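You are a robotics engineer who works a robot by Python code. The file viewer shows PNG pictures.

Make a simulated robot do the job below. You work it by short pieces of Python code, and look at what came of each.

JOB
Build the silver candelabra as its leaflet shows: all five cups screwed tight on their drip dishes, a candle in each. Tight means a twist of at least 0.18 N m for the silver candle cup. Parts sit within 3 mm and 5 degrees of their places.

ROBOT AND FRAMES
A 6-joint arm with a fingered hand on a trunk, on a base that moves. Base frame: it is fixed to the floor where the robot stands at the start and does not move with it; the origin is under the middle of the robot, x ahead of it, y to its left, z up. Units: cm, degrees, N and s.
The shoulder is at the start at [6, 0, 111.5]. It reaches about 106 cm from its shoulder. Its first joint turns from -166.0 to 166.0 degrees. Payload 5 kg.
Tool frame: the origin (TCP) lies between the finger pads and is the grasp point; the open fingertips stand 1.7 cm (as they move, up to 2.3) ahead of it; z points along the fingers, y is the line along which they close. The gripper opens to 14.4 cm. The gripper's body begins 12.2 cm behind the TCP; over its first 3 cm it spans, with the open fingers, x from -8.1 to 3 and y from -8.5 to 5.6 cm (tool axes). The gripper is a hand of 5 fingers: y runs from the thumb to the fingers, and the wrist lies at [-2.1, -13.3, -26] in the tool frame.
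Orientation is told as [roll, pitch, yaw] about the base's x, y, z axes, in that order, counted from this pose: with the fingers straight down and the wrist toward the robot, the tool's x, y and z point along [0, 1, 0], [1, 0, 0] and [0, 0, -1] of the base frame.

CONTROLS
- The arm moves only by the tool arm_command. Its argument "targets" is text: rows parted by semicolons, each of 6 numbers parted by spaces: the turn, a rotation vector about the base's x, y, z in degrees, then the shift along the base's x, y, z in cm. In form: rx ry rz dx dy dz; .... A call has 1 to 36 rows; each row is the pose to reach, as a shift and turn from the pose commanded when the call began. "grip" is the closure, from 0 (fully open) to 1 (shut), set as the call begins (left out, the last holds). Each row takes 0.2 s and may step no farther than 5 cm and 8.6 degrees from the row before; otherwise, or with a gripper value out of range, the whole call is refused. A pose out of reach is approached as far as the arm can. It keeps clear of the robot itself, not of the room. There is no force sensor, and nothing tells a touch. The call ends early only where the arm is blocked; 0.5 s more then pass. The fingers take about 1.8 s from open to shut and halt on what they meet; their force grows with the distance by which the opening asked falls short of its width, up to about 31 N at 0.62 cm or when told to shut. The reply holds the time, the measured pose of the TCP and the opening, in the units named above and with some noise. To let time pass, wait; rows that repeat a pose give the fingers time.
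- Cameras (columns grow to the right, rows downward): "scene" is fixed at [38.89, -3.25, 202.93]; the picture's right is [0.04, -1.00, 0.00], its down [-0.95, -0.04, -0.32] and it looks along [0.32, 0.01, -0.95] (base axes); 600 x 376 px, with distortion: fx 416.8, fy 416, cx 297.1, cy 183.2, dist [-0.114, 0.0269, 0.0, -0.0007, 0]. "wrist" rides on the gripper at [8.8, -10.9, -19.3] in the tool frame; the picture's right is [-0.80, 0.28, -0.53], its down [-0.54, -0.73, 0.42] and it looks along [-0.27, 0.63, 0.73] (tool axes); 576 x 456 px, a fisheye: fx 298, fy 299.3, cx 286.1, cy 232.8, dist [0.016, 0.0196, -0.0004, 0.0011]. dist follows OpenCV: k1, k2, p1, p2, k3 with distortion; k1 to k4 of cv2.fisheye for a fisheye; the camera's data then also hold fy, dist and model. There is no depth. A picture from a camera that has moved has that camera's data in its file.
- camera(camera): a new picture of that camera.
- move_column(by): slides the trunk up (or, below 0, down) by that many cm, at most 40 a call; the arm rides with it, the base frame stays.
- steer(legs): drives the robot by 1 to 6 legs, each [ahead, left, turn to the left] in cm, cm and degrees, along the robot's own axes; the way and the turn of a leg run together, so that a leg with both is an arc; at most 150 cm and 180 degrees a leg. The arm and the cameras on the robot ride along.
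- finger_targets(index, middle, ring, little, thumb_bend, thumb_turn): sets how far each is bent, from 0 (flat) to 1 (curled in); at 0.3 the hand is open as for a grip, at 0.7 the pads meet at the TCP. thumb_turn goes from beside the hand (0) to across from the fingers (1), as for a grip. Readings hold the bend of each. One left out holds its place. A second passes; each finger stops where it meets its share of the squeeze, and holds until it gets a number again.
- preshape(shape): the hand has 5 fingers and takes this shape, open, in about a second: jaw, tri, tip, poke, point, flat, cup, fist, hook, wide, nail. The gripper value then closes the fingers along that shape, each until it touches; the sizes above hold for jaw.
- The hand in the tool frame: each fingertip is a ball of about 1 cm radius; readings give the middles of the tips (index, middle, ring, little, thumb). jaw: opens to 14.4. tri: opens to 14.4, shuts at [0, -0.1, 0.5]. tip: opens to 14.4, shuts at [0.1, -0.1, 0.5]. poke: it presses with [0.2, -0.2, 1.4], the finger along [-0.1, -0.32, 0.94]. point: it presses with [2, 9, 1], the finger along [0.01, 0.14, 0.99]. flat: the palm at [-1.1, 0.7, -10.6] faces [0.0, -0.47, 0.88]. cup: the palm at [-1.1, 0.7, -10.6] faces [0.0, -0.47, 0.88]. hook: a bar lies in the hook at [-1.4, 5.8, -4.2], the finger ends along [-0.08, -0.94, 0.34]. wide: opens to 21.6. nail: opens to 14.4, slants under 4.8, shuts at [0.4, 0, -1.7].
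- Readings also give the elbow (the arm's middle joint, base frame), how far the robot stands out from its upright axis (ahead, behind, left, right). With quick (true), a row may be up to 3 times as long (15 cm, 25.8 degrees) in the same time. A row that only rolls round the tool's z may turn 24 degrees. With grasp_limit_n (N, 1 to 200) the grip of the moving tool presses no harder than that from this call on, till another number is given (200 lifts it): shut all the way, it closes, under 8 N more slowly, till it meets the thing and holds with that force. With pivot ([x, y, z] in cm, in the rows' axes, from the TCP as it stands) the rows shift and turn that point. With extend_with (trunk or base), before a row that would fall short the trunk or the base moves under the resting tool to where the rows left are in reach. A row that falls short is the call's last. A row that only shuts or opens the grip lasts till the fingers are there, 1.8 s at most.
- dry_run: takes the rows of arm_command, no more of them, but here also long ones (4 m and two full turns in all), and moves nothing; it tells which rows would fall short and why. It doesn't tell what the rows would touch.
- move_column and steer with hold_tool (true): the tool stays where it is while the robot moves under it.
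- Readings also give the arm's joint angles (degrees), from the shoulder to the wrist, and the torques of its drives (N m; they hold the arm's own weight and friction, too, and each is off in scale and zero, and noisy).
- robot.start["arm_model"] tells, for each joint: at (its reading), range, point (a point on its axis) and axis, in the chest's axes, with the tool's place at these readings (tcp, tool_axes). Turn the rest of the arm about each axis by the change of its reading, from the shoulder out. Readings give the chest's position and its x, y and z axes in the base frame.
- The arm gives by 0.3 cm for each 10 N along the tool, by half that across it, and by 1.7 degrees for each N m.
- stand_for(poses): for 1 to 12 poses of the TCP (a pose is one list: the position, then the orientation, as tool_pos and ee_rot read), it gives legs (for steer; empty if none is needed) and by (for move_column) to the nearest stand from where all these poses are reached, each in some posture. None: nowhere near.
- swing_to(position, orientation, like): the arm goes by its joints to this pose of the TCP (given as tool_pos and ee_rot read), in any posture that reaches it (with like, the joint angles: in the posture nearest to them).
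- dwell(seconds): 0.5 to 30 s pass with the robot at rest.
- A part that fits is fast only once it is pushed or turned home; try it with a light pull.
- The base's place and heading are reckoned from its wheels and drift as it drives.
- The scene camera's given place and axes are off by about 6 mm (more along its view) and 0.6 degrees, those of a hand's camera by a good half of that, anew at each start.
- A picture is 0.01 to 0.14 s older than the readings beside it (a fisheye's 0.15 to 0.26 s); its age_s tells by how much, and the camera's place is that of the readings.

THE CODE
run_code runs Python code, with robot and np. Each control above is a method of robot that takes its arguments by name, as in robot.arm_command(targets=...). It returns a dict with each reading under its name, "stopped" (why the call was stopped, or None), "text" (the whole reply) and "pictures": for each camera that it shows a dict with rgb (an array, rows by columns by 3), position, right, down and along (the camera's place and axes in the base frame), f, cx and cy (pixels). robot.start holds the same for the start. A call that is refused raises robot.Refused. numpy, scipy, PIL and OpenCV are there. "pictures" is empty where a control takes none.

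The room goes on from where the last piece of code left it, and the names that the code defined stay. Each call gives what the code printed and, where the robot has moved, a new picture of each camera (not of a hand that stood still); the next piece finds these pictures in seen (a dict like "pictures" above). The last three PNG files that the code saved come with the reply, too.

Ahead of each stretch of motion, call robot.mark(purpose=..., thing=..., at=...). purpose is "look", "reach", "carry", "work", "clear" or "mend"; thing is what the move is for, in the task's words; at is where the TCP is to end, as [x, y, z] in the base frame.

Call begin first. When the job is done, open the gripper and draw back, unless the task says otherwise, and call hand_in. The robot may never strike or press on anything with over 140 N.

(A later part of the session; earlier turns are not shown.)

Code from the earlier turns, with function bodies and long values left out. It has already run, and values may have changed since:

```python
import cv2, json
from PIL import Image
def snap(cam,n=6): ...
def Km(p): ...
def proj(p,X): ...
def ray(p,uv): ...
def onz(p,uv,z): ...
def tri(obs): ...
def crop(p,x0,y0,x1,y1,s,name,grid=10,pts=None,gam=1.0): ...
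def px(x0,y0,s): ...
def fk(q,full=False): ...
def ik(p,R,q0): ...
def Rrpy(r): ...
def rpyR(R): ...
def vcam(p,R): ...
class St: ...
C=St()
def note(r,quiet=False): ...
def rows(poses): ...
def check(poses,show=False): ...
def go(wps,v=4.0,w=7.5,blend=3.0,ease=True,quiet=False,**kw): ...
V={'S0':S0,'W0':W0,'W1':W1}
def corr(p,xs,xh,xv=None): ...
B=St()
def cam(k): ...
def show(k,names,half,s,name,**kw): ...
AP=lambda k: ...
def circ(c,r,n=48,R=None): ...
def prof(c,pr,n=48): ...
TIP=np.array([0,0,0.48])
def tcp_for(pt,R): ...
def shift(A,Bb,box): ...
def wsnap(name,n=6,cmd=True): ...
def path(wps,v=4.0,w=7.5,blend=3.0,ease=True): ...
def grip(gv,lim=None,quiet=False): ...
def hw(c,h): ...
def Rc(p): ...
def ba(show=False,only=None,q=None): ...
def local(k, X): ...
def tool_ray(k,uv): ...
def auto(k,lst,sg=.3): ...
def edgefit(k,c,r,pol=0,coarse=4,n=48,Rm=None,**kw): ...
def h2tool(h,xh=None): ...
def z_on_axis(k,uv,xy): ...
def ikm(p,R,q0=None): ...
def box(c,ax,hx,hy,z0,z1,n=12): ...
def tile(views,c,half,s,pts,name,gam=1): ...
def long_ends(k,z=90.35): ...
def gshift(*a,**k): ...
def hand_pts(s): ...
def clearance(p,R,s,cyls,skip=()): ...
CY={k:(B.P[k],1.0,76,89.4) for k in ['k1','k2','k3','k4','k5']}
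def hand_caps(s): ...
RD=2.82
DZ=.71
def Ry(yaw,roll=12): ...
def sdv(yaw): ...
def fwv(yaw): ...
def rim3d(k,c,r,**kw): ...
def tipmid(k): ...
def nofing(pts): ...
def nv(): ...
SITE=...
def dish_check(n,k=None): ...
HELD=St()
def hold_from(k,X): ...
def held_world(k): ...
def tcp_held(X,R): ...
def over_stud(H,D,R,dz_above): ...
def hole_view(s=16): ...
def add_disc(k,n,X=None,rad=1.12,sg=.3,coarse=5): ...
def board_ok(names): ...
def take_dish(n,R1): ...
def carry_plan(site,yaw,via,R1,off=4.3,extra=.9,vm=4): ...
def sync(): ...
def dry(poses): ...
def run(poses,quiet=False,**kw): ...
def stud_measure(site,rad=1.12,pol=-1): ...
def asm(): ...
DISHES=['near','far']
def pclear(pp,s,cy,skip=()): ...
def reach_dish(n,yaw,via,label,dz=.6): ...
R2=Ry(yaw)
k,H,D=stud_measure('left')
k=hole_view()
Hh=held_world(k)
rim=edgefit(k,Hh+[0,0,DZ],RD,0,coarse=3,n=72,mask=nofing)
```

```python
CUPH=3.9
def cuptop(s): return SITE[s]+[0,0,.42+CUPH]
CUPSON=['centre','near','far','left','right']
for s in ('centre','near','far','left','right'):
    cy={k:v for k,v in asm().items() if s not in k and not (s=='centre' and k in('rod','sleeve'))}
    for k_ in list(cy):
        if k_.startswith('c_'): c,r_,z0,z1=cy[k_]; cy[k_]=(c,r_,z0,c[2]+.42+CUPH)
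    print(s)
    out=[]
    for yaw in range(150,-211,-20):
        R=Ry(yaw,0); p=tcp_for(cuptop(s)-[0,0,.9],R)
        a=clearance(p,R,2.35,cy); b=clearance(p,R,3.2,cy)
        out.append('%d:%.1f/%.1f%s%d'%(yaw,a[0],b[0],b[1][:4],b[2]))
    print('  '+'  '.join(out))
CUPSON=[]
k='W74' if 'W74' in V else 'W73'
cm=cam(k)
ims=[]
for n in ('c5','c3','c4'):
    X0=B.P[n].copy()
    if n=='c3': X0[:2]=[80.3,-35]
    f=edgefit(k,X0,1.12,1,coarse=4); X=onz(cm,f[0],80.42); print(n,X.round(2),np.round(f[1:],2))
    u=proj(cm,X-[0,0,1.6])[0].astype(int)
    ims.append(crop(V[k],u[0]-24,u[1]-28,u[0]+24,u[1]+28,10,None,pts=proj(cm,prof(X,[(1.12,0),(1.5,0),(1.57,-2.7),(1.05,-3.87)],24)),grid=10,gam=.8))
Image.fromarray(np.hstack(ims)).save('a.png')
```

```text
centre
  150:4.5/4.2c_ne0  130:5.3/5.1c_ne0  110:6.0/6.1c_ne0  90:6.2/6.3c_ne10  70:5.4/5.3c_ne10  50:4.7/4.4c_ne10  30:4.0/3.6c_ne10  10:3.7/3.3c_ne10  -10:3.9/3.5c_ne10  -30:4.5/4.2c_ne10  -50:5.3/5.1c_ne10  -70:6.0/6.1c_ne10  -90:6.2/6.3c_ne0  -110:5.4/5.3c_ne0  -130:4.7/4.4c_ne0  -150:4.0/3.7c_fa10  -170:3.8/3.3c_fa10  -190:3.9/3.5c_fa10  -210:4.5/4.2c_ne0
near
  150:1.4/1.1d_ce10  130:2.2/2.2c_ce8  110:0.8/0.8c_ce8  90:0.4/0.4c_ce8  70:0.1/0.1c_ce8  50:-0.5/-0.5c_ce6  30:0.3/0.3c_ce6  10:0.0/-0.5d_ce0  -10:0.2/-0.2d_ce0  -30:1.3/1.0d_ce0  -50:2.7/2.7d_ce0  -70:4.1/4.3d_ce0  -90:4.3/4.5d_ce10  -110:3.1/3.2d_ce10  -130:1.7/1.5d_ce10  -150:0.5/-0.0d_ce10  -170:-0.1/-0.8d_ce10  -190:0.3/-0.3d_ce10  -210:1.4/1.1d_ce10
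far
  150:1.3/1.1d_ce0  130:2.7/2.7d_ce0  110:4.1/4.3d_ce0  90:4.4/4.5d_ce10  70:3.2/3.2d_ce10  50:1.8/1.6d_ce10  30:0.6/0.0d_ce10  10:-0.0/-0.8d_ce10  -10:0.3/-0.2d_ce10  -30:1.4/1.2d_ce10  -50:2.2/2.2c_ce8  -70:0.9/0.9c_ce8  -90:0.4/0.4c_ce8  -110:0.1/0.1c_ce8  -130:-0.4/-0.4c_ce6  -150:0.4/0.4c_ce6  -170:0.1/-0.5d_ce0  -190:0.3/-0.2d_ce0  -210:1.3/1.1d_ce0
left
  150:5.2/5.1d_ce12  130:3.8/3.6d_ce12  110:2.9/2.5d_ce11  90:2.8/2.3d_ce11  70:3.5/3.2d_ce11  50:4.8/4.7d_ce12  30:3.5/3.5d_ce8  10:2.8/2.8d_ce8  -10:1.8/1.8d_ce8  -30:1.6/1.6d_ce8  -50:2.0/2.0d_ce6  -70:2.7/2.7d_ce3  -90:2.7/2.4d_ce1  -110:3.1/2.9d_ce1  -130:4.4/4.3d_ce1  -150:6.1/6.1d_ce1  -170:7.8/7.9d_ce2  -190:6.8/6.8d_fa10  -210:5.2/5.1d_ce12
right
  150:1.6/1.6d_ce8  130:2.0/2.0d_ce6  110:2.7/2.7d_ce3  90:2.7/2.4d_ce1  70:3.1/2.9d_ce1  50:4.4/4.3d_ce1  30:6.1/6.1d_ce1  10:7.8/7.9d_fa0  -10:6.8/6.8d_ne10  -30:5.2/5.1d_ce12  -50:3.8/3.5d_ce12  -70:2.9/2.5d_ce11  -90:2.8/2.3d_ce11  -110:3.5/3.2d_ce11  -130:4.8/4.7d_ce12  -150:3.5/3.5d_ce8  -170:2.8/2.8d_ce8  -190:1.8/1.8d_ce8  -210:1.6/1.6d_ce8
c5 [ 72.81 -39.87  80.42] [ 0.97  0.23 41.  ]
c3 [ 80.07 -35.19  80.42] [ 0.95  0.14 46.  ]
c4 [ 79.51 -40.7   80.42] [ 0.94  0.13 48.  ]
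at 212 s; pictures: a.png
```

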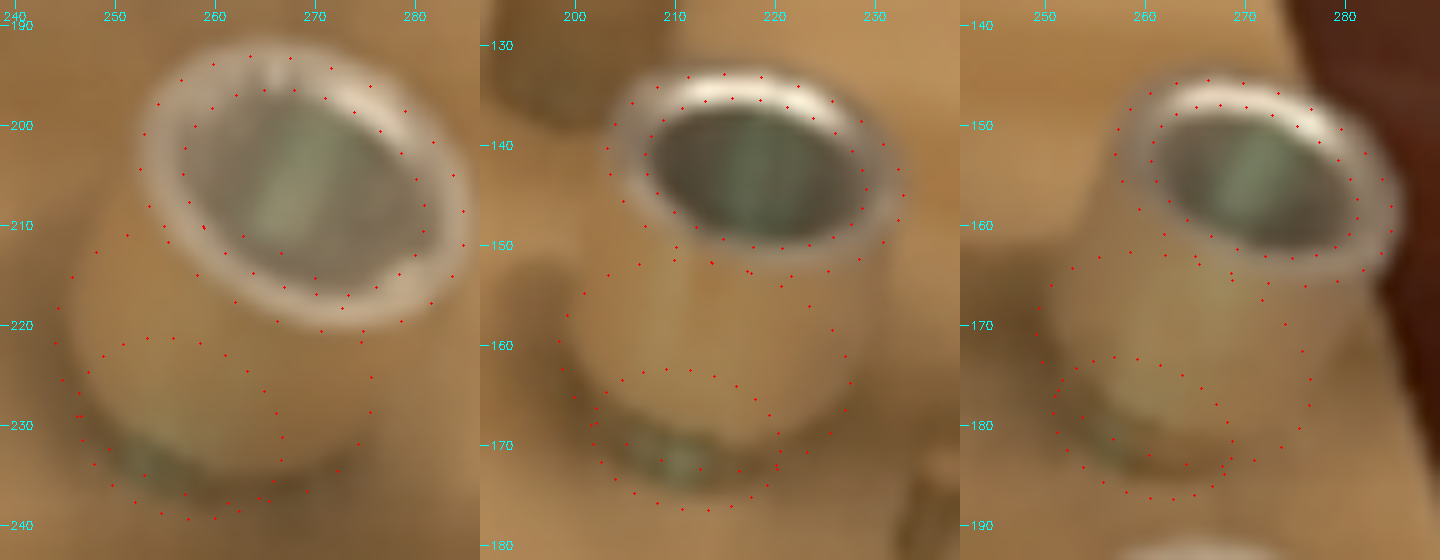

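```python
def minclear(pp,s,cy,skip=()):
    o=[clearance(p,R,s,cy,skip)+(i,) for i,(p,R) in enumerate(pp)]
    return [ (float(a),b,c,d) for a,b,c,d in sorted(o,key=lambda x:x[0])[:4]]
def dry_seq(wps):
    t=robot.dry_run(targets=rows(wps))['text']; return t.split('\n')[0][:260]
CTOP=80.42; GD=1.0
yaw=100; R1=Ry(yaw,0); g=tcp_for(np.r_[B.P['c1'][:2],CTOP-GD],R1)
via=[(C.p+[0,.3,3.0],R2),(np.array([63,34,101.0]),Ry(105,10)),(np.array([68,18,102]),Ry(103,5)),(np.array([70,3,95]),Ry(100,1))]
pp=path(via+[(g+[0,0,7],R1),(g+[0,0,2.5],R1),(g,R1)],v=[3,3.5,4.2,4.2,4.2,3,1.5],blend=2.5); check(pp,True)
print(dry(pp)); print(minclear(pp,4.0,{**asm(),**{k:v for k,v in CY.items() if k!='c1'}}))
pc=tcp_for(cuptop('centre')-[0,0,GD],Ry(0,0))
for y0,y1 in ((140,-110),(135,-100),(130,-90),(130,-70)):
    print(y0,y1,dry_seq([(C.p+[0,0,10],C.R)]+[(pc,Ry(y,0)) for y in np.linspace(y0,y1,26)]))
q=C.q
for y in range(140,-121,-20):
    q,e=ik(pc,Ry(y,0),q); print(y,q.round(0),round(e,3))
```

```text
check: rows 21 max step 4.7 end [  10.   31.    0.   93.   10.   88. -152.] min|J6| 88.0 ok
(True, 'every row is in reach')
[(0.79, 'd_left', 10, 0), (2.46, 'd_centre', 10, 1), (2.79, 'c2', 10, 19), (2.79, 'c2', 10, 20)]
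140 -110 would fall short: row 24, 25, 26, 27 (row 24: joint 6 at its end (1 is at the shoulder); short by 0.1 cm and 137.0 degrees; another posture of the arm reaches the last pose; with extend_with the robot looks for a place from which the rows are in reach)
135 -100 would fall short: row 25, 26, 27 (row 25: joint 6 at its end (1 is at the shoulder); short by 0.1 cm and 135.0 degrees; another posture of the arm reaches the last pose; with extend_with the robot looks for a place from which the rows are in reach)
130 -90 would fall short: row 26, 27 (row 26: joint 6 at its end (1 is at the shoulder); short by 0.1 cm and 136.0 degrees; another posture of the arm reaches the last pose; with extend_with the robot looks for a place from which the rows are in reach)
130 -70 every row is in reach
140 [ -20.   26.    0.   72.  -12.  125. -163.] 0.0
120 [ -18.   19.    0.   82.    2.  107. -140.] 0.0
100 [ -17.   11.    0.   92.   12.   89. -119.] 0.0
80 [-18.   4.   0. 101.  17.  72. -96.] 0.001
60 [-21.  -2.   0. 108.  15.  56. -69.] 0.0
40 [-26.  -7.   0. 112.   1.  45. -33.] 0.0
20 [-33.  -8.   0. 114. -24.  45.   8.] 0.0
0 [-39.  -6.   0. 111. -46.  57.  40.] 0.0
-20 [-44.  -1.   0. 106. -58.  73.  58.] 0.001
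-40 [-46.   6.   0.  98. -65.  91.  69.] 0.0
-60 [-47.  14.   0.  89. -70. 109.  76.] 0.0
-80 [-45.  21.   0.  79. -75. 127.  80.] 0.0
-100 [-43.  28.   0.  69. -83. 147.  80.] 0.0
-120 [ -39.   34.    0.   60. -103.  178.   67.] 0.714
at 212 s; pictures: scene, wrist
```

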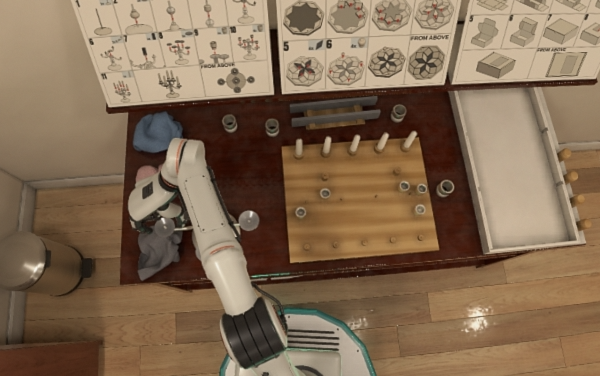

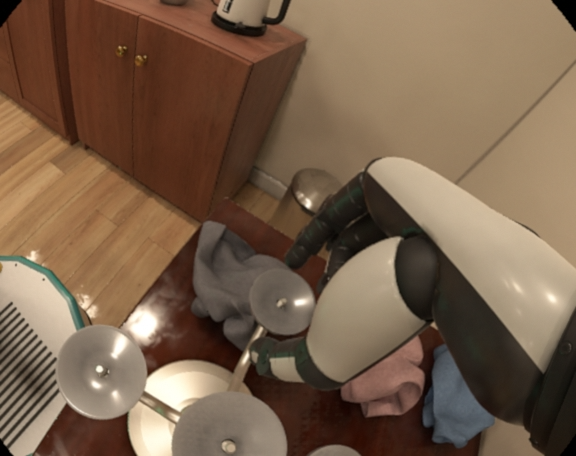

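```python
RI=1.07; RO=1.54
def cup_fit(k,X0,coarse=5,show=True,name='a.png'):
    cm=cam(k); f=edgefit(k,X0,RI,1,coarse=coarse); X=onz(cm,f[0],X0[2])
    t=V[k]['tR'].T@(X-V[k]['tp'])
    print(k,'cup px',f[0].round(2),np.round(f[1:],2),'X',X.round(2),'vs',(X-X0).round(2),'tool',t.round(2))
    if show:
        u=f[0].astype(int)
        crop(V[k],u[0]-50,u[1]-45,u[0]+40,u[1]+55,9,name,pts=proj(cm,prof(X,[(RI,0),(RO,0),(RO,-2.5),(.9,-3.85)],24)),grid=10,gam=.8)
    return X,f
robot.mark(purpose='reach',thing='centre candle cup',at=g.tolist())
r=run(pp); k=nv(); wsnap(k); X,f=cup_fit(k,np.r_[B.P['c1'][:2],CTOP]); print(r['fingertips'])
```

```text
t 216.5 pos [70.42, -3.54, 79.86] rot [0.0, -0.1, 100.0] dp [ 0.12 -0.09 -0.04] dr [0.1 0.  0. ] open 6.66 stop None 
  q [10.4, 30.7, 0.0, 93.7, 10.5, 87.7, -152.0] tq [0.87, -27.51, 0.06, -11.5, 1.81, 1.87, 0.18] chest 97.51
W79 cup px [287.7  295.04] [ 1.01  0.22 47.  ] X [70.22 -3.59 80.42] vs [-0.08 -0.14  0.  ] tool [ 0.15 -0.   -0.62]
[[-0.01, 4.38, 0.53], [-1.2, -0.45, -6.67], [-3.46, -0.94, -7.9], [-5.22, -1.22, -8.85], [0.0, -4.44, 0.44]]
at 216 s; pictures: scene, wrist, a.png
```

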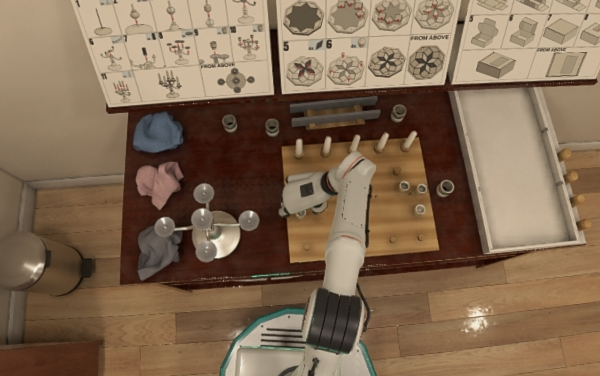

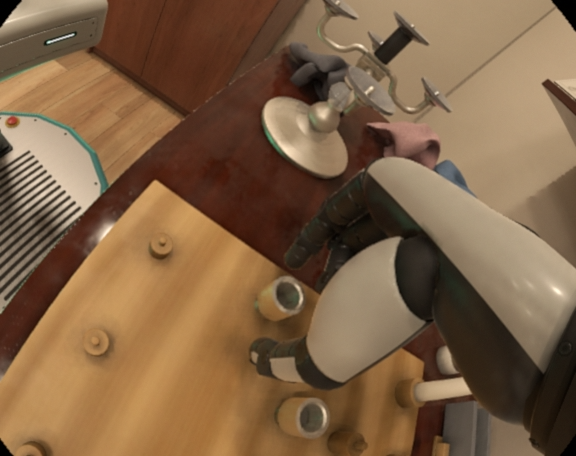

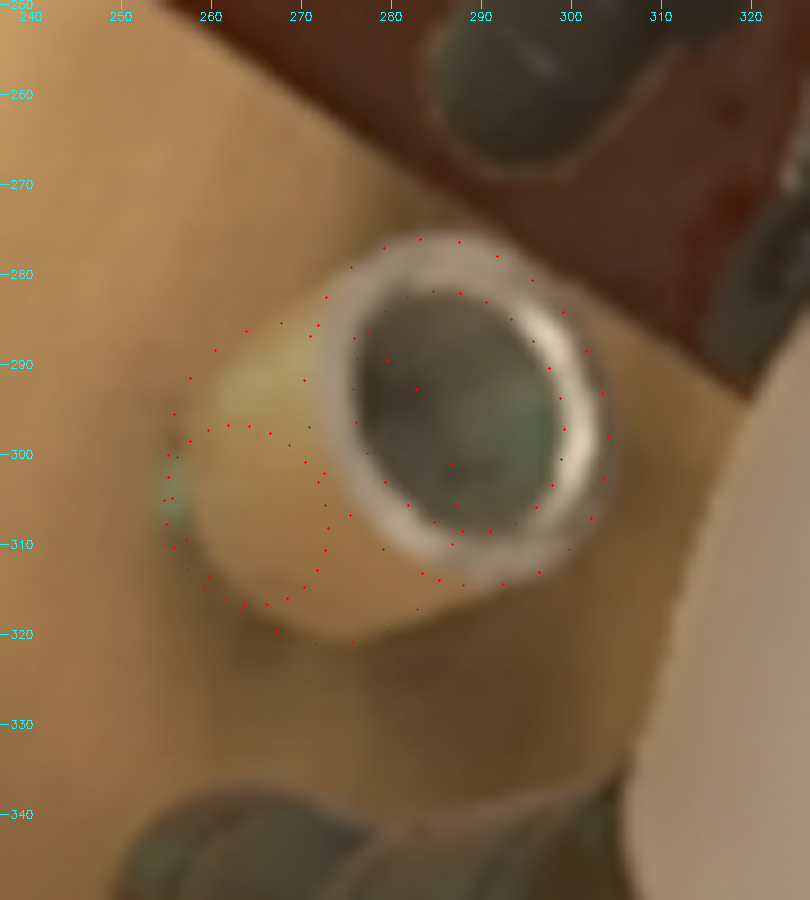

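```python
r=run([(C.p+R1[:,0]*.14,R1)],grip=1.0,grasp_limit_n=12)
r=grip(1.0,12); print(r['fingertips'])
k=nv(); wsnap(k); X,f=cup_fit(k,X); hold_from(k,X); print(HELD.t); KG=k
p=robot.camera(camera='wrist'); print([x for x in p.keys()])
```

```text
t 217.8 pos [70.21, -3.48, 79.85] rot [0.0, -0.1, 100.0] dp [ 0.05 -0.   -0.05] dr [0.1 0.  0. ] open 3.26 stop None 
  q [10.4, 30.3, 0.0, 94.3, 10.5, 87.6, -152.0] tq [0.68, -27.29, -0.07, -11.91, 1.83, 1.87, 0.07] chest 97.51
t 218.6 pos [70.22, -3.5, 79.83] rot [0.0, -0.1, 100.0] dp [ 0.06 -0.02 -0.07] dr [0.1 0.  0. ] open 2.43 stop None 
  q [10.4, 30.4, 0.0, 94.2, 10.5, 87.6, -152.1] tq [0.89, -27.53, 0.7, -12.15, 1.91, 1.89, 0.12] chest 97.51
[[0.05, 1.88, 0.63], [-1.2, -0.65, -7.15], [-3.53, -0.99, -8.23], [-5.07, -1.12, -9.2], [-0.03, -2.61, 0.43]]
W80 cup px [288.5  302.26] [ 1.02  0.2  48.  ] X [70.4  -3.92 80.42] vs [ 0.18 -0.33  0.  ] tool [-0.14 -0.47 -0.53]
[-0.14402026 -0.47137924 -0.53470075]
['stopped', 'text', 'taken', 'pictures']
at 219 s; pictures: scene, wrist, a.png
```

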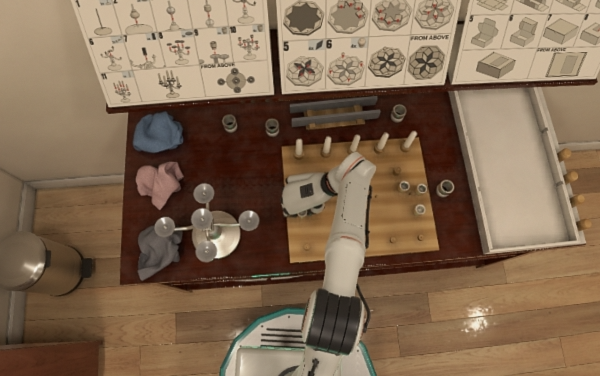

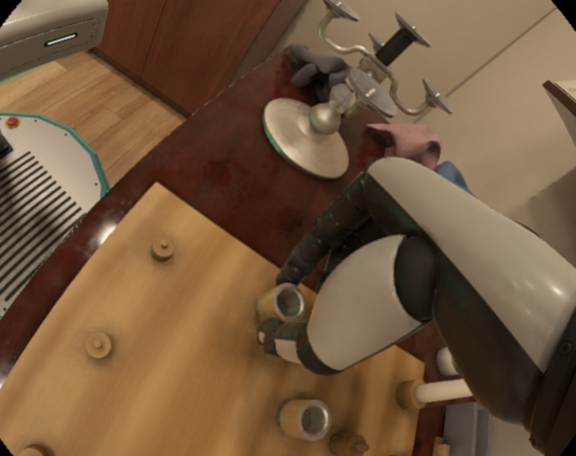

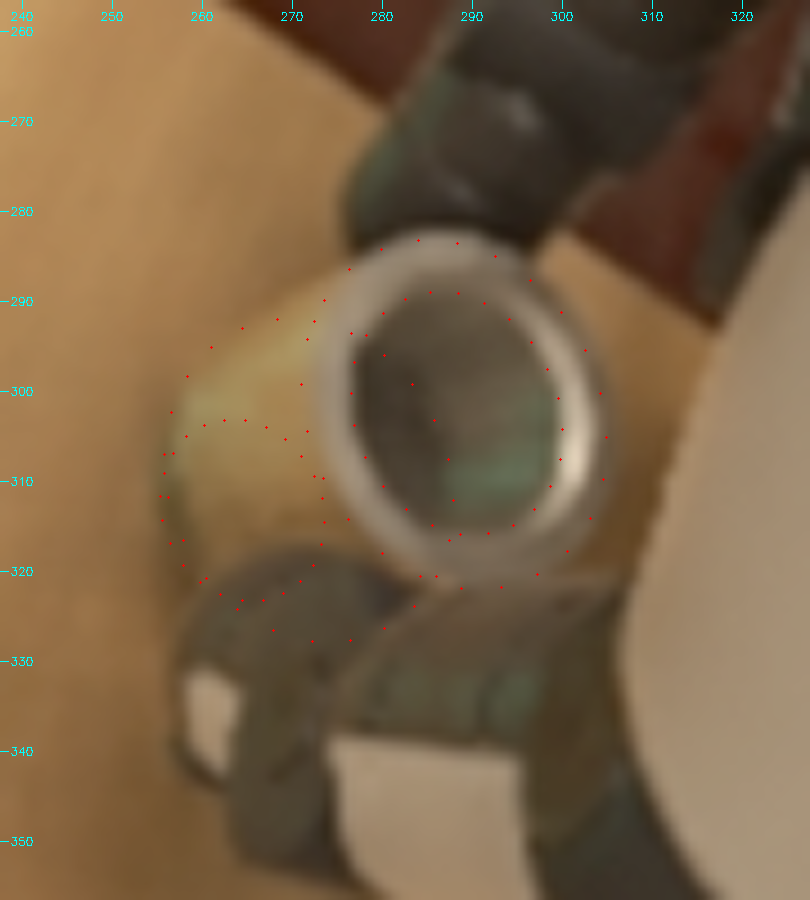

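```python
CL=3.87
def cup_tcp(bottom,R): return tcp_held(np.array(bottom)+[0,0,CL],R)
yaw=130; R2=Ry(yaw,0); ST=np.array([62.87,22.17,97.05])
tgt=cup_tcp(ST+3.2*sdv(yaw)+[0,0,1.0],R2)
wps=[(C.p+[0,0,2],R1),(C.p+[0,1.0,10],R1),(np.array([69,6,100.5]),Ry(110,0)),(np.array([67.5,18,104]),Ry(124,0)),(tgt+[.3,-.5,1.2],R2),(tgt,R2)]
pp=path(wps,v=[1.5,3.5,4.2,4.2,3,2],blend=2.5); check(pp,True); print(dry(pp)); 
CY.pop('c1',None)
print(minclear(pp,2.3,{**asm(),**CY}))
def heldclear(pp,r_,L,cy):
    o=[]
    for i,(p,R) in enumerate(pp):
        X=p+R@HELD.t
        for n,(c,r,z0,z1) in cy.items():
            dr=np.hypot(*(X-c)[:2])-r-r_; dz=max(z0-X[2],X[2]-L-z1)
            o.append((round(float(np.hypot(dr,dz) if dr>0 and dz>0 else max(dr,dz)),2),n,i))
    return sorted(o)[:6]
print(heldclear(pp,RO,CL,{**asm(),**CY}))
```

```text
check: rows 17 max step 5.0 end [ -21.   28.    0.   67.   -6.  120. -150.] min|J6| 89.0 ok
(True, 'every row is in reach')
[(2.96, 'd_centre', 10, 15), (2.96, 'd_centre', 10, 16), (3.03, 'd_centre', 10, 14), (3.37, 'd_centre', 10, 13)]
[(0.9, 'd_centre', 16), (0.91, 'd_centre', 15), (0.97, 'd_centre', 14), (1.3, 'd_centre', 13), (1.49, 'rod', 15), (1.49, 'rod', 16)]
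at 219 s; pictures: scene, wrist
```

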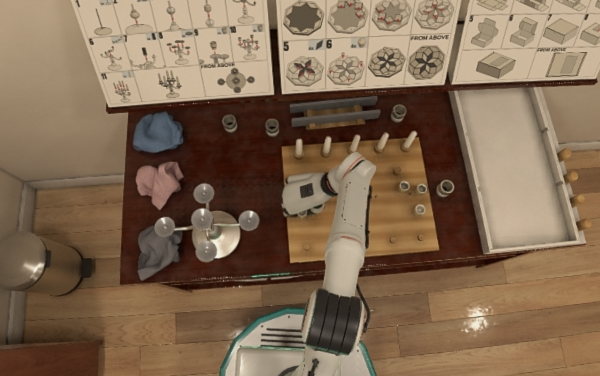

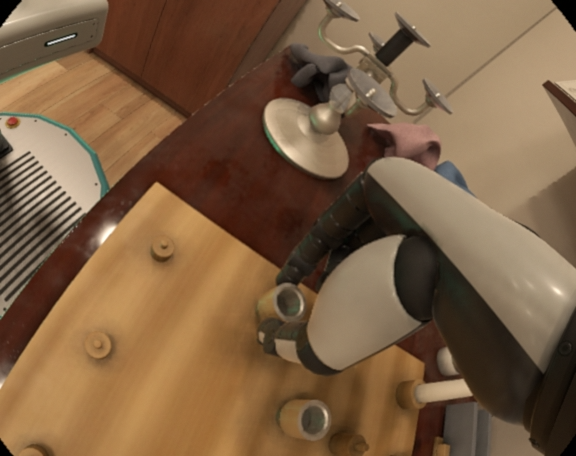

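```python
robot.mark(purpose='carry',thing='centre candle cup',at=cup_tcp(ST,R2).tolist())
r=run(pp); print(r['fingertips'])
k=nv(); wsnap(k,10); cm=cam(k); H=held_world(k); X,f=cup_fit(k,H,coarse=3,show=False)
pts=np.vstack([prof(X,[(RI,0),(RO,0),(RO,-2.5),(.9,-3.85)],24),prof(ST,[(.3,0),(.38,-.7),(RD,0)],24)])
crop(V[k],195,260,315,350,11,'a.png',pts=proj(cm,pts),grid=10,gam=.8)
```

```text
t 222.8 pos [64.82, 24.58, 101.36] rot [0.1, -0.1, 129.6] dp [-0.09  0.08 -0.03] dr [ 0.   0.1 -0.4] open 2.43 stop None 
  q [-20.7, 26.9, 0.0, 68.2, -5.7, 119.6, -149.0] tq [1.08, -28.79, 0.25, -13.78, 2.19, 1.98, 0.07] chest 97.51
[[0.05, 1.88, 0.63], [-1.24, -0.31, -8.3], [-3.55, -0.72, -9.14], [-5.14, -0.78, -9.99], [-0.03, -2.66, 0.38]]
W81 cup px [289.24 300.78] [ 1.    0.15 48.  ] X [ 65.23  24.42 101.89] vs [-0.08  0.13  0.  ] tool [-0.16 -0.33 -0.53]
at 223 s; pictures: scene, wrist, a.png
```

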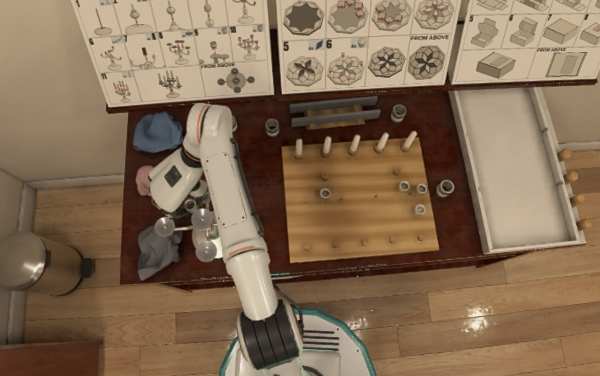

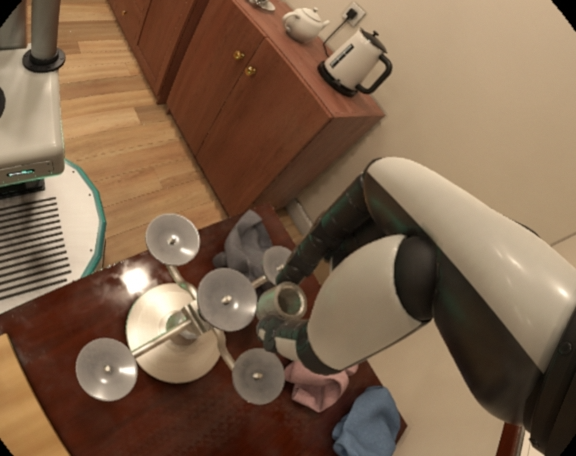

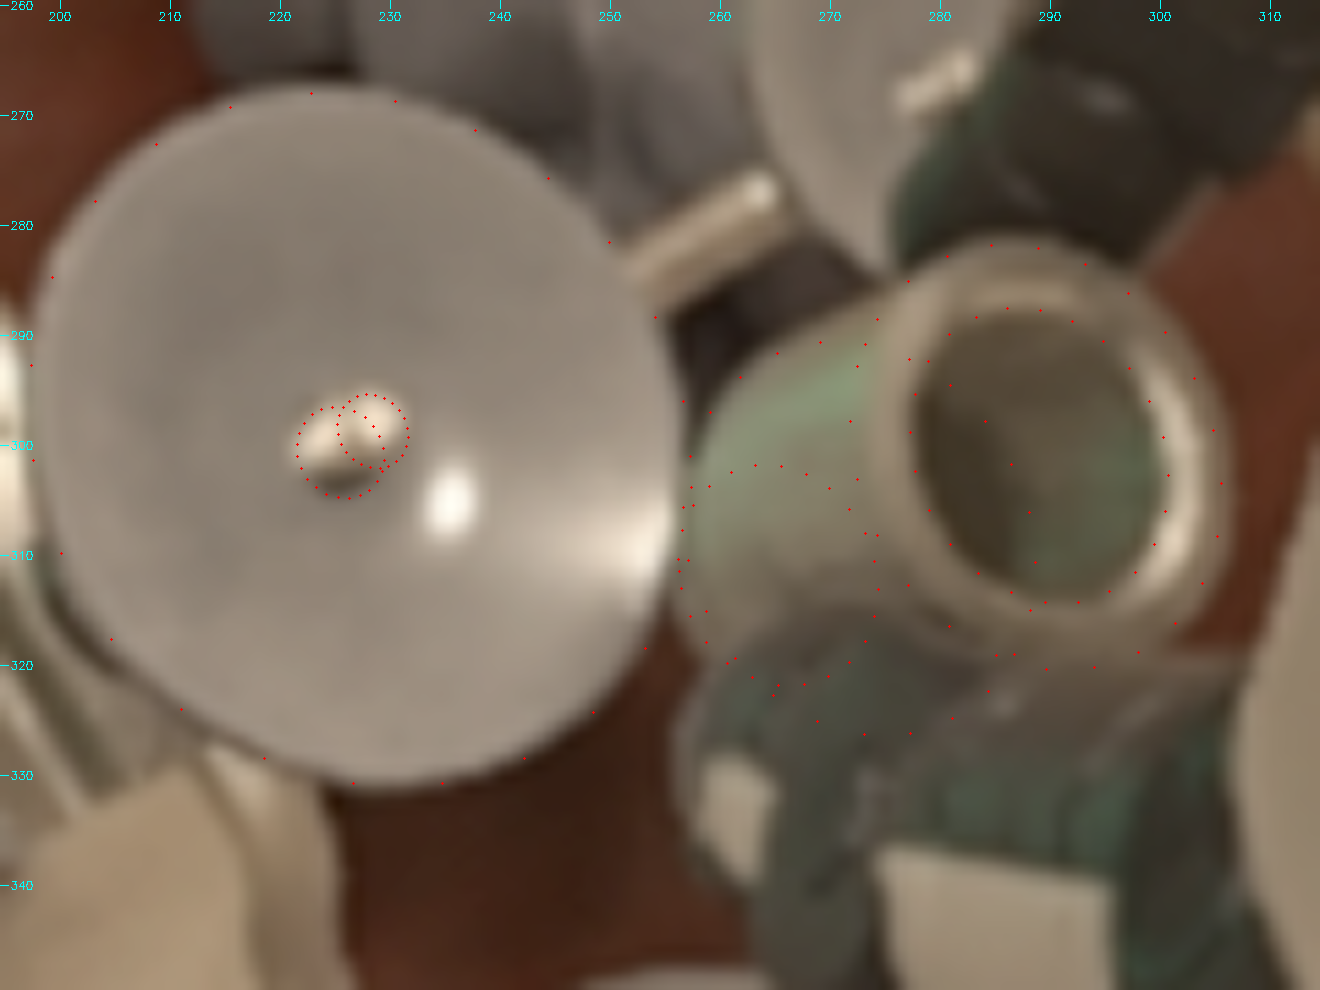

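```python
ims=[]
for kk,u in (('W79',[287.7,295.04]),('W80',[288.5,302.26]),('W81',[289.24,300.78])):
    c_=cam(kk); z=V[kk]['tp'][2]+.55; Xk=onz(c_,np.array(u),z)
    g_=V[kk]['rgbf']; s=10; x0=u[0]-42; y0=u[1]-24
    M=np.array([[s,0,-x0*s],[0,s,-y0*s]]); im=cv2.warpAffine(np.clip(g_,0,255).astype(np.float32),M,(480,560),flags=cv2.INTER_CUBIC)
    im=(np.clip(im/255*1.15,0,1)**.8*255).astype(np.uint8).copy()
    im2=im.copy()
    for q_ in proj(c_,prof(Xk,[(RO,0),(1.5,-2.4),(1.0,-3.7)],36)): cv2.circle(im2,(int((q_[0]-x0)*s),int((q_[1]-y0)*s)),1,(255,0,0),-1)
    ims.append(np.vstack([im,im2]))
Image.fromarray(np.hstack(ims)).save('a.png')
```

```text
at 223 s; pictures: a.png
```

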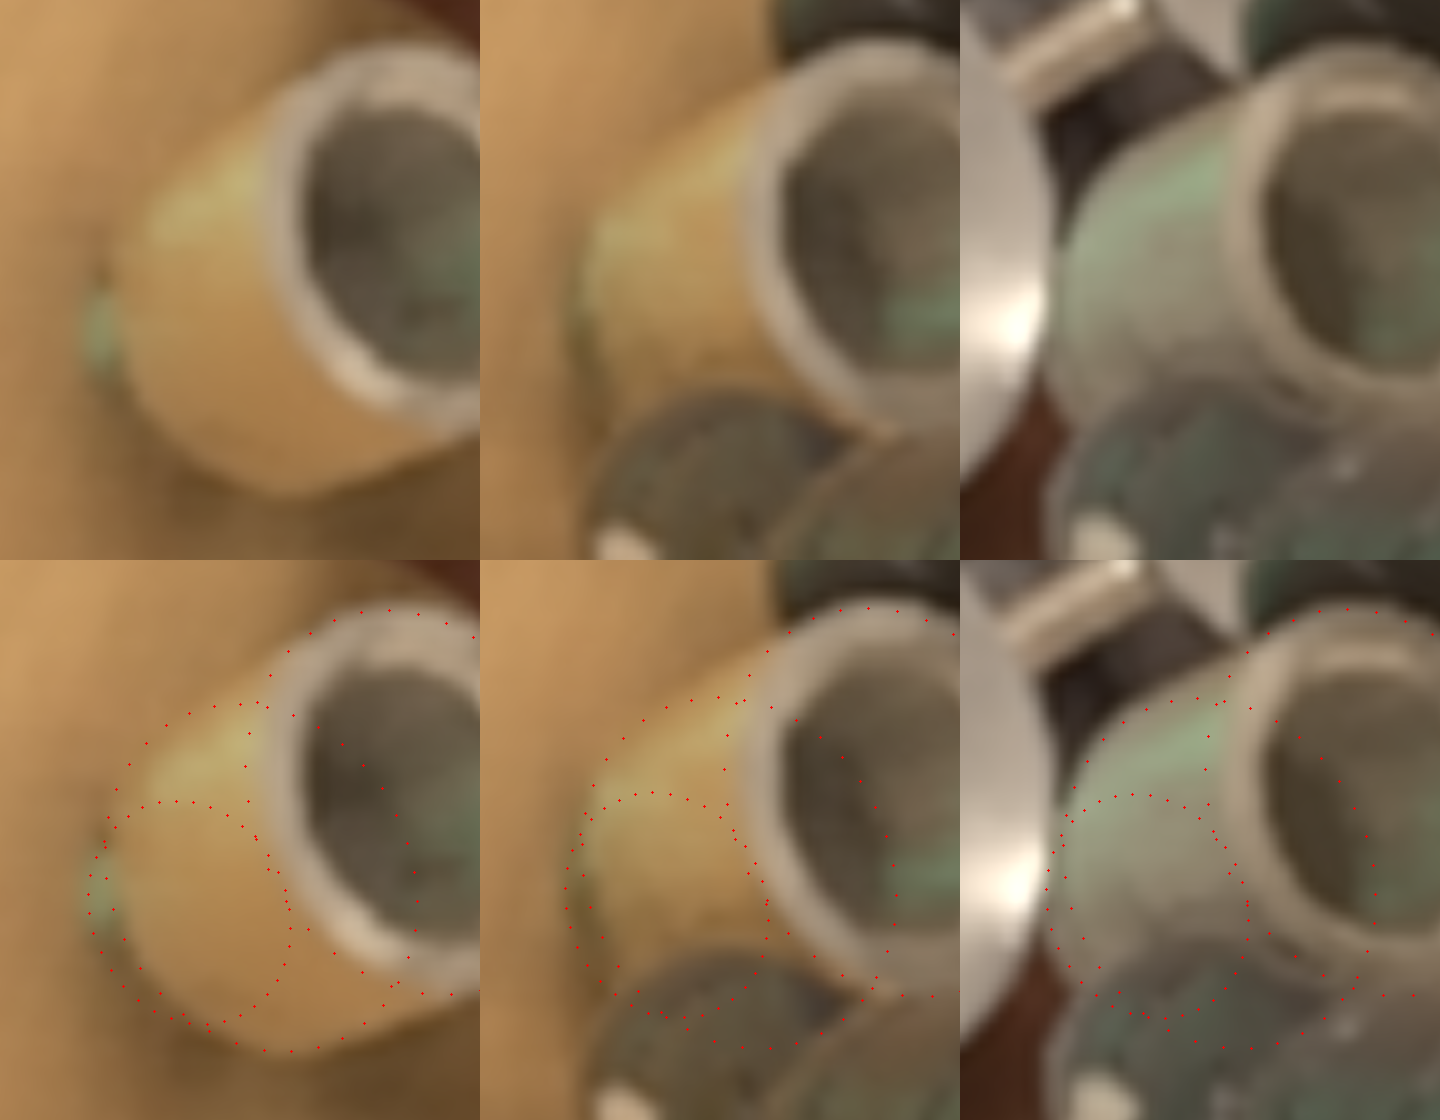

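```python
hold_from(k,X); T=onz(cm,np.array([228.6,298.6]),97.05); print(T, HELD.t)
rim=edgefit(k,ST+[0,0,0],RD,-1,coarse=2,n=72); print('dish',onz(cm,rim[0],97.05),rim[1:])
d=T-(X-[0,0,CL]); print(d)
p1=C.p+[d[0],d[1],-.2]; p2=C.p+d+[0,0,-.1]
r=go([(p1,R2),(p2,R2)],v=[1.5,.4],blend=0); print(r['fingertips'])
def cup_view(site,name='a.png',n=8):
    k=nv(); wsnap(k,n); cm=cam(k); H=held_world(k); X,f=cup_fit(k,H,coarse=4,show=False)
    print('   shift px in hand',(f[0]-proj(cm,H)[0]).round(2))
    Dc=np.r_[X[:2],SITE[site][2]+.42+DZ-.07]
    pts=np.vstack([prof(X,[(RI,0),(RO,0),(1.5,-2.4),(1.0,-3.7)],24),circ(Dc,RD,48)])
    crop(V[k],220,260,315,350,11,name,pts=proj(cm,pts),grid=10,gam=.8)
    return k,X
k,X=cup_view('centre')
```

```text
[62.87122375 22.19218507 97.05      ] [-0.16441265 -0.32592382 -0.53466781]
dish [62.814885   22.16841695 97.05      ] (np.float64(1.0004574117917557), np.float64(0.22920932971755512), 65)
[-2.35587651 -2.22491028 -0.96635834]
t 225.1 pos [62.51, 22.19, 100.36] rot [0.1, -0.1, 129.6] dp [-0.04 -0.08  0.04] dr [ 0.   0.1 -0.4] open 2.43 stop None 
  q [-19.4, 21.5, 0.0, 77.5, -4.2, 116.1, -150.3] tq [1.45, -25.73, 0.13, -13.7, 2.12, 1.97, 0.0] chest 97.51
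[[0.05, 1.88, 0.63], [-1.24, -0.31, -8.3], [-3.55, -0.72, -9.14], [-5.14, -0.78, -9.99], [-0.03, -2.66, 0.38]]
W82 cup px [289.08 300.73] [ 1.01  0.16 48.  ] X [ 62.94  22.08 100.86] vs [-0.01 -0.01  0.  ] tool [-0.15 -0.33 -0.53]
   shift px in hand [-0.16 -0.05]
at 225 s; pictures: scene, wrist, a.png
```

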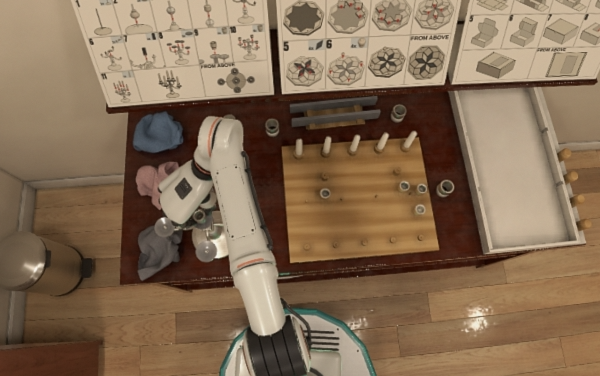

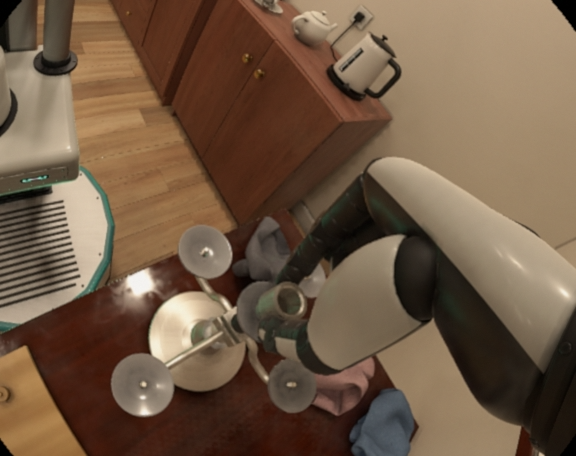

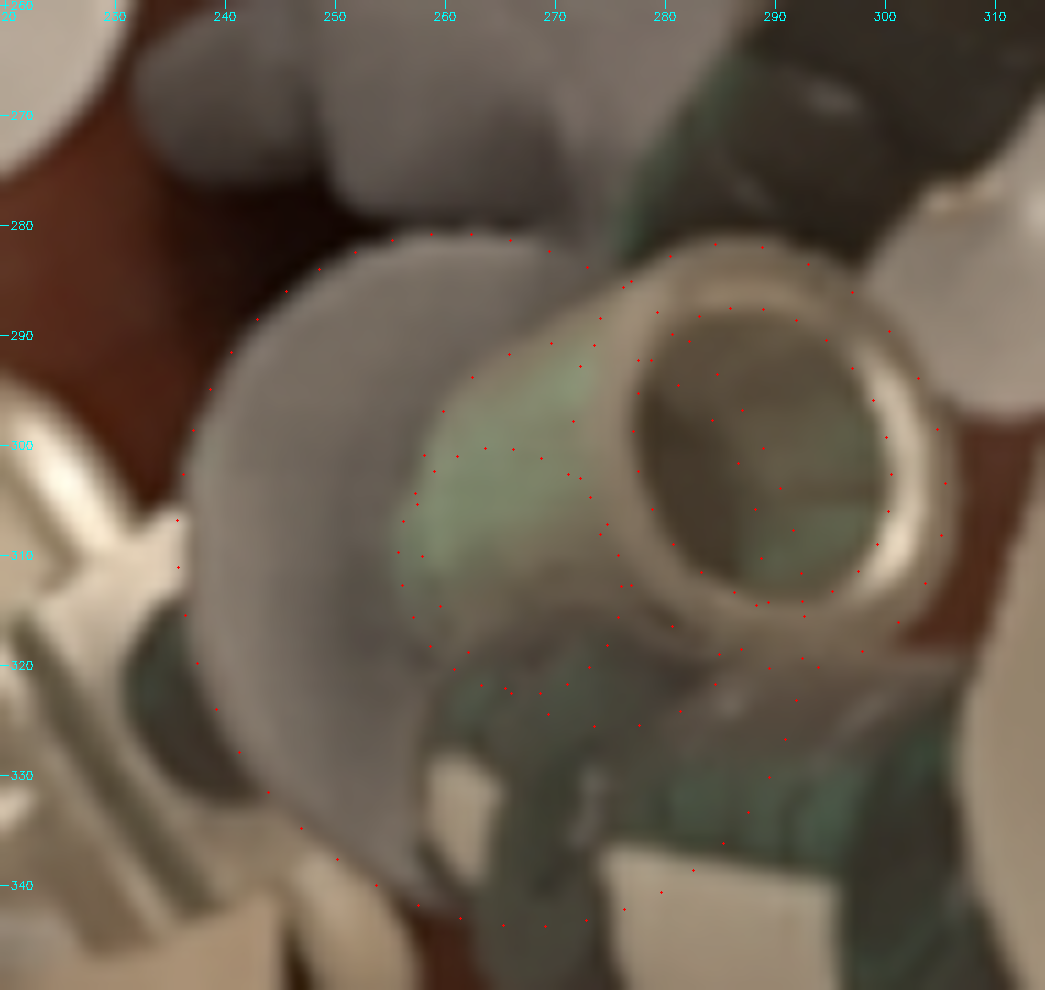

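```python
def arcmask(pts): return ((pts[:,0]<262)&(pts[:,1]<338)).astype(float)
def dish_px(k,site):
    cm=cam(k); H=held_world(k); Dc=np.r_[H[:2],SITE[site][2]+.42+DZ-.07]
    f=edgefit(k,Dc,RD,0,coarse=3,n=96,mask=arcmask); return f
ka=k
r=go([(C.p+[0,0,-.3],R2)],v=.3); print(r['fingertips'])
k,X=cup_view('centre')
for bx in ((232,282,256,338),(110,355,175,412),(178,225,232,277),(280,283,303,318)):
    print(bx,gshift(V[ka],V[k],bx))
print('expected for 0.3 cm:',proj(cam(ka),ST+[0,0,.3])-proj(cam(ka),ST),proj(cam(ka),SITE['near']+[0,0,1.3])-proj(cam(ka),SITE['near']+[0,0,1]))
```

```text
t 225.9 pos [62.59, 22.26, 99.97] rot [0.2, -0.1, 129.6] dp [ 0.04 -0.01 -0.05] dr [-0.1  0.2 -0.4] open 2.43 stop None 
  q [-19.4, 21.6, 0.0, 77.7, -4.0, 115.6, -150.2] tq [1.23, -26.57, -0.14, -13.73, 2.21, 1.77, 0.1] chest 97.51
[[0.05, 1.88, 0.63], [-1.24, -0.31, -8.3], [-3.55, -0.72, -9.14], [-5.14, -0.78, -9.99], [-0.03, -2.66, 0.38]]
W83 cup px [289.03 300.73] [ 1.01  0.15 48.  ] X [ 62.92  22.13 100.55] vs [-0.01 -0.02  0.  ] tool [-0.15 -0.33 -0.53]
   shift px in hand [-0.21 -0.05]
(232, 282, 256, 338) (array([ 0.78, -0.92], dtype=float32), 0.99)
(110, 355, 175, 412) (array([-0.21, -0.15], dtype=float32), 0.98)
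(178, 225, 232, 277) (array([ 0.79, -1.36], dtype=float32), 0.99)
(280, 283, 303, 318) (array([-0.06,  0.06], dtype=float32), 0.99)
expected for 0.3 cm: [[ 1.65834737 -0.75835893]] [[ 0.94154662 -1.16684636]]
at 226 s; pictures: scene, wrist, a.png
```

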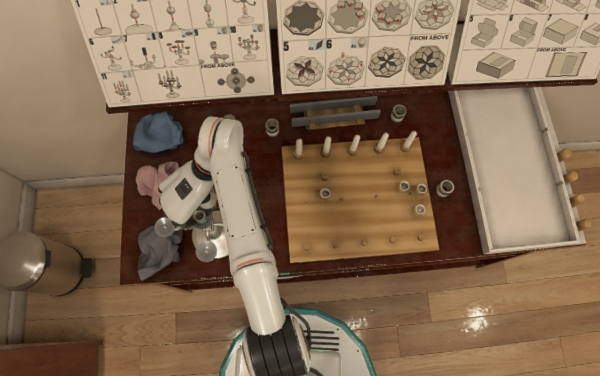

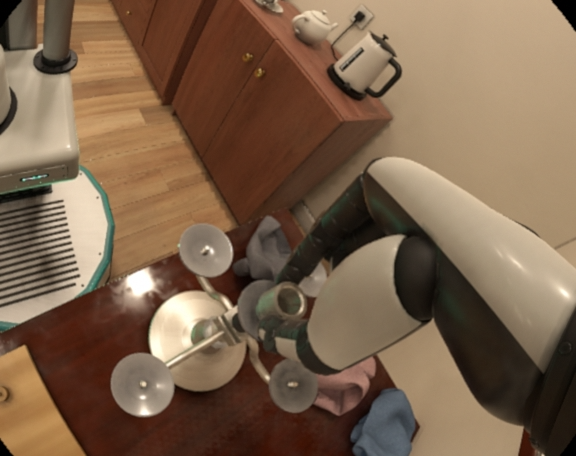

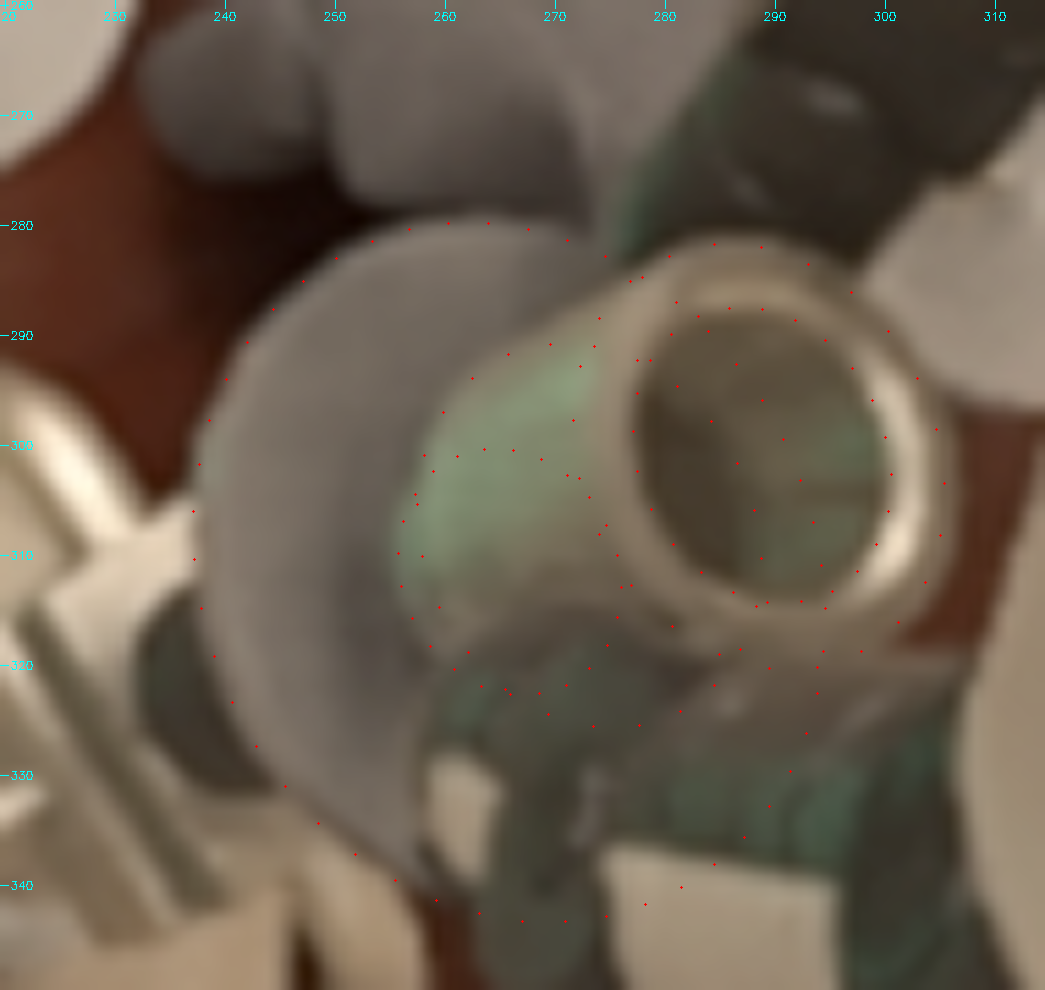

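```python
def cmp(ka,k,site='centre'):
    for bx in ((232,282,256,338),(280,283,303,318)):
        print(bx,gshift(V[ka],V[k],bx),end=' ')
    print()
ka=k
r=go([(C.p+[0,0,-.3],R2)],v=.3); print(r['fingertips'])
k,X=cup_view('centre'); cmp(ka,k); print(gshift(V[ka],V[k],(178,225,232,277)))
```

```text
t 226.8 pos [62.58, 22.25, 99.85] rot [0.1, -0.1, 129.6] dp [ 0.03 -0.02  0.13] dr [ 0.   0.1 -0.4] open 2.44 stop None 
  q [-19.4, 21.6, 0.0, 78.1, -3.7, 115.2, -150.1] tq [1.11, -25.08, 0.7, -12.46, 1.85, 1.49, 0.1] chest 97.52
[[0.05, 1.88, 0.63], [-1.24, -0.31, -8.3], [-3.55, -0.72, -9.14], [-5.14, -0.78, -9.99], [-0.03, -2.66, 0.38]]
W84 cup px [289.12 300.48] [ 1.01  0.16 48.  ] X [ 62.9   22.14 100.31] vs [-0.02  0.    0.  ] tool [-0.15 -0.31 -0.53]
   shift px in hand [-0.11 -0.29]
(232, 282, 256, 338) (array([ 0.67, -0.24], dtype=float32), 0.99) (280, 283, 303, 318) (array([ 0.05, -0.27], dtype=float32), 0.99) 
(array([ 0.46, -0.53], dtype=float32), 0.98)
at 227 s; pictures: scene, wrist, a.png
```

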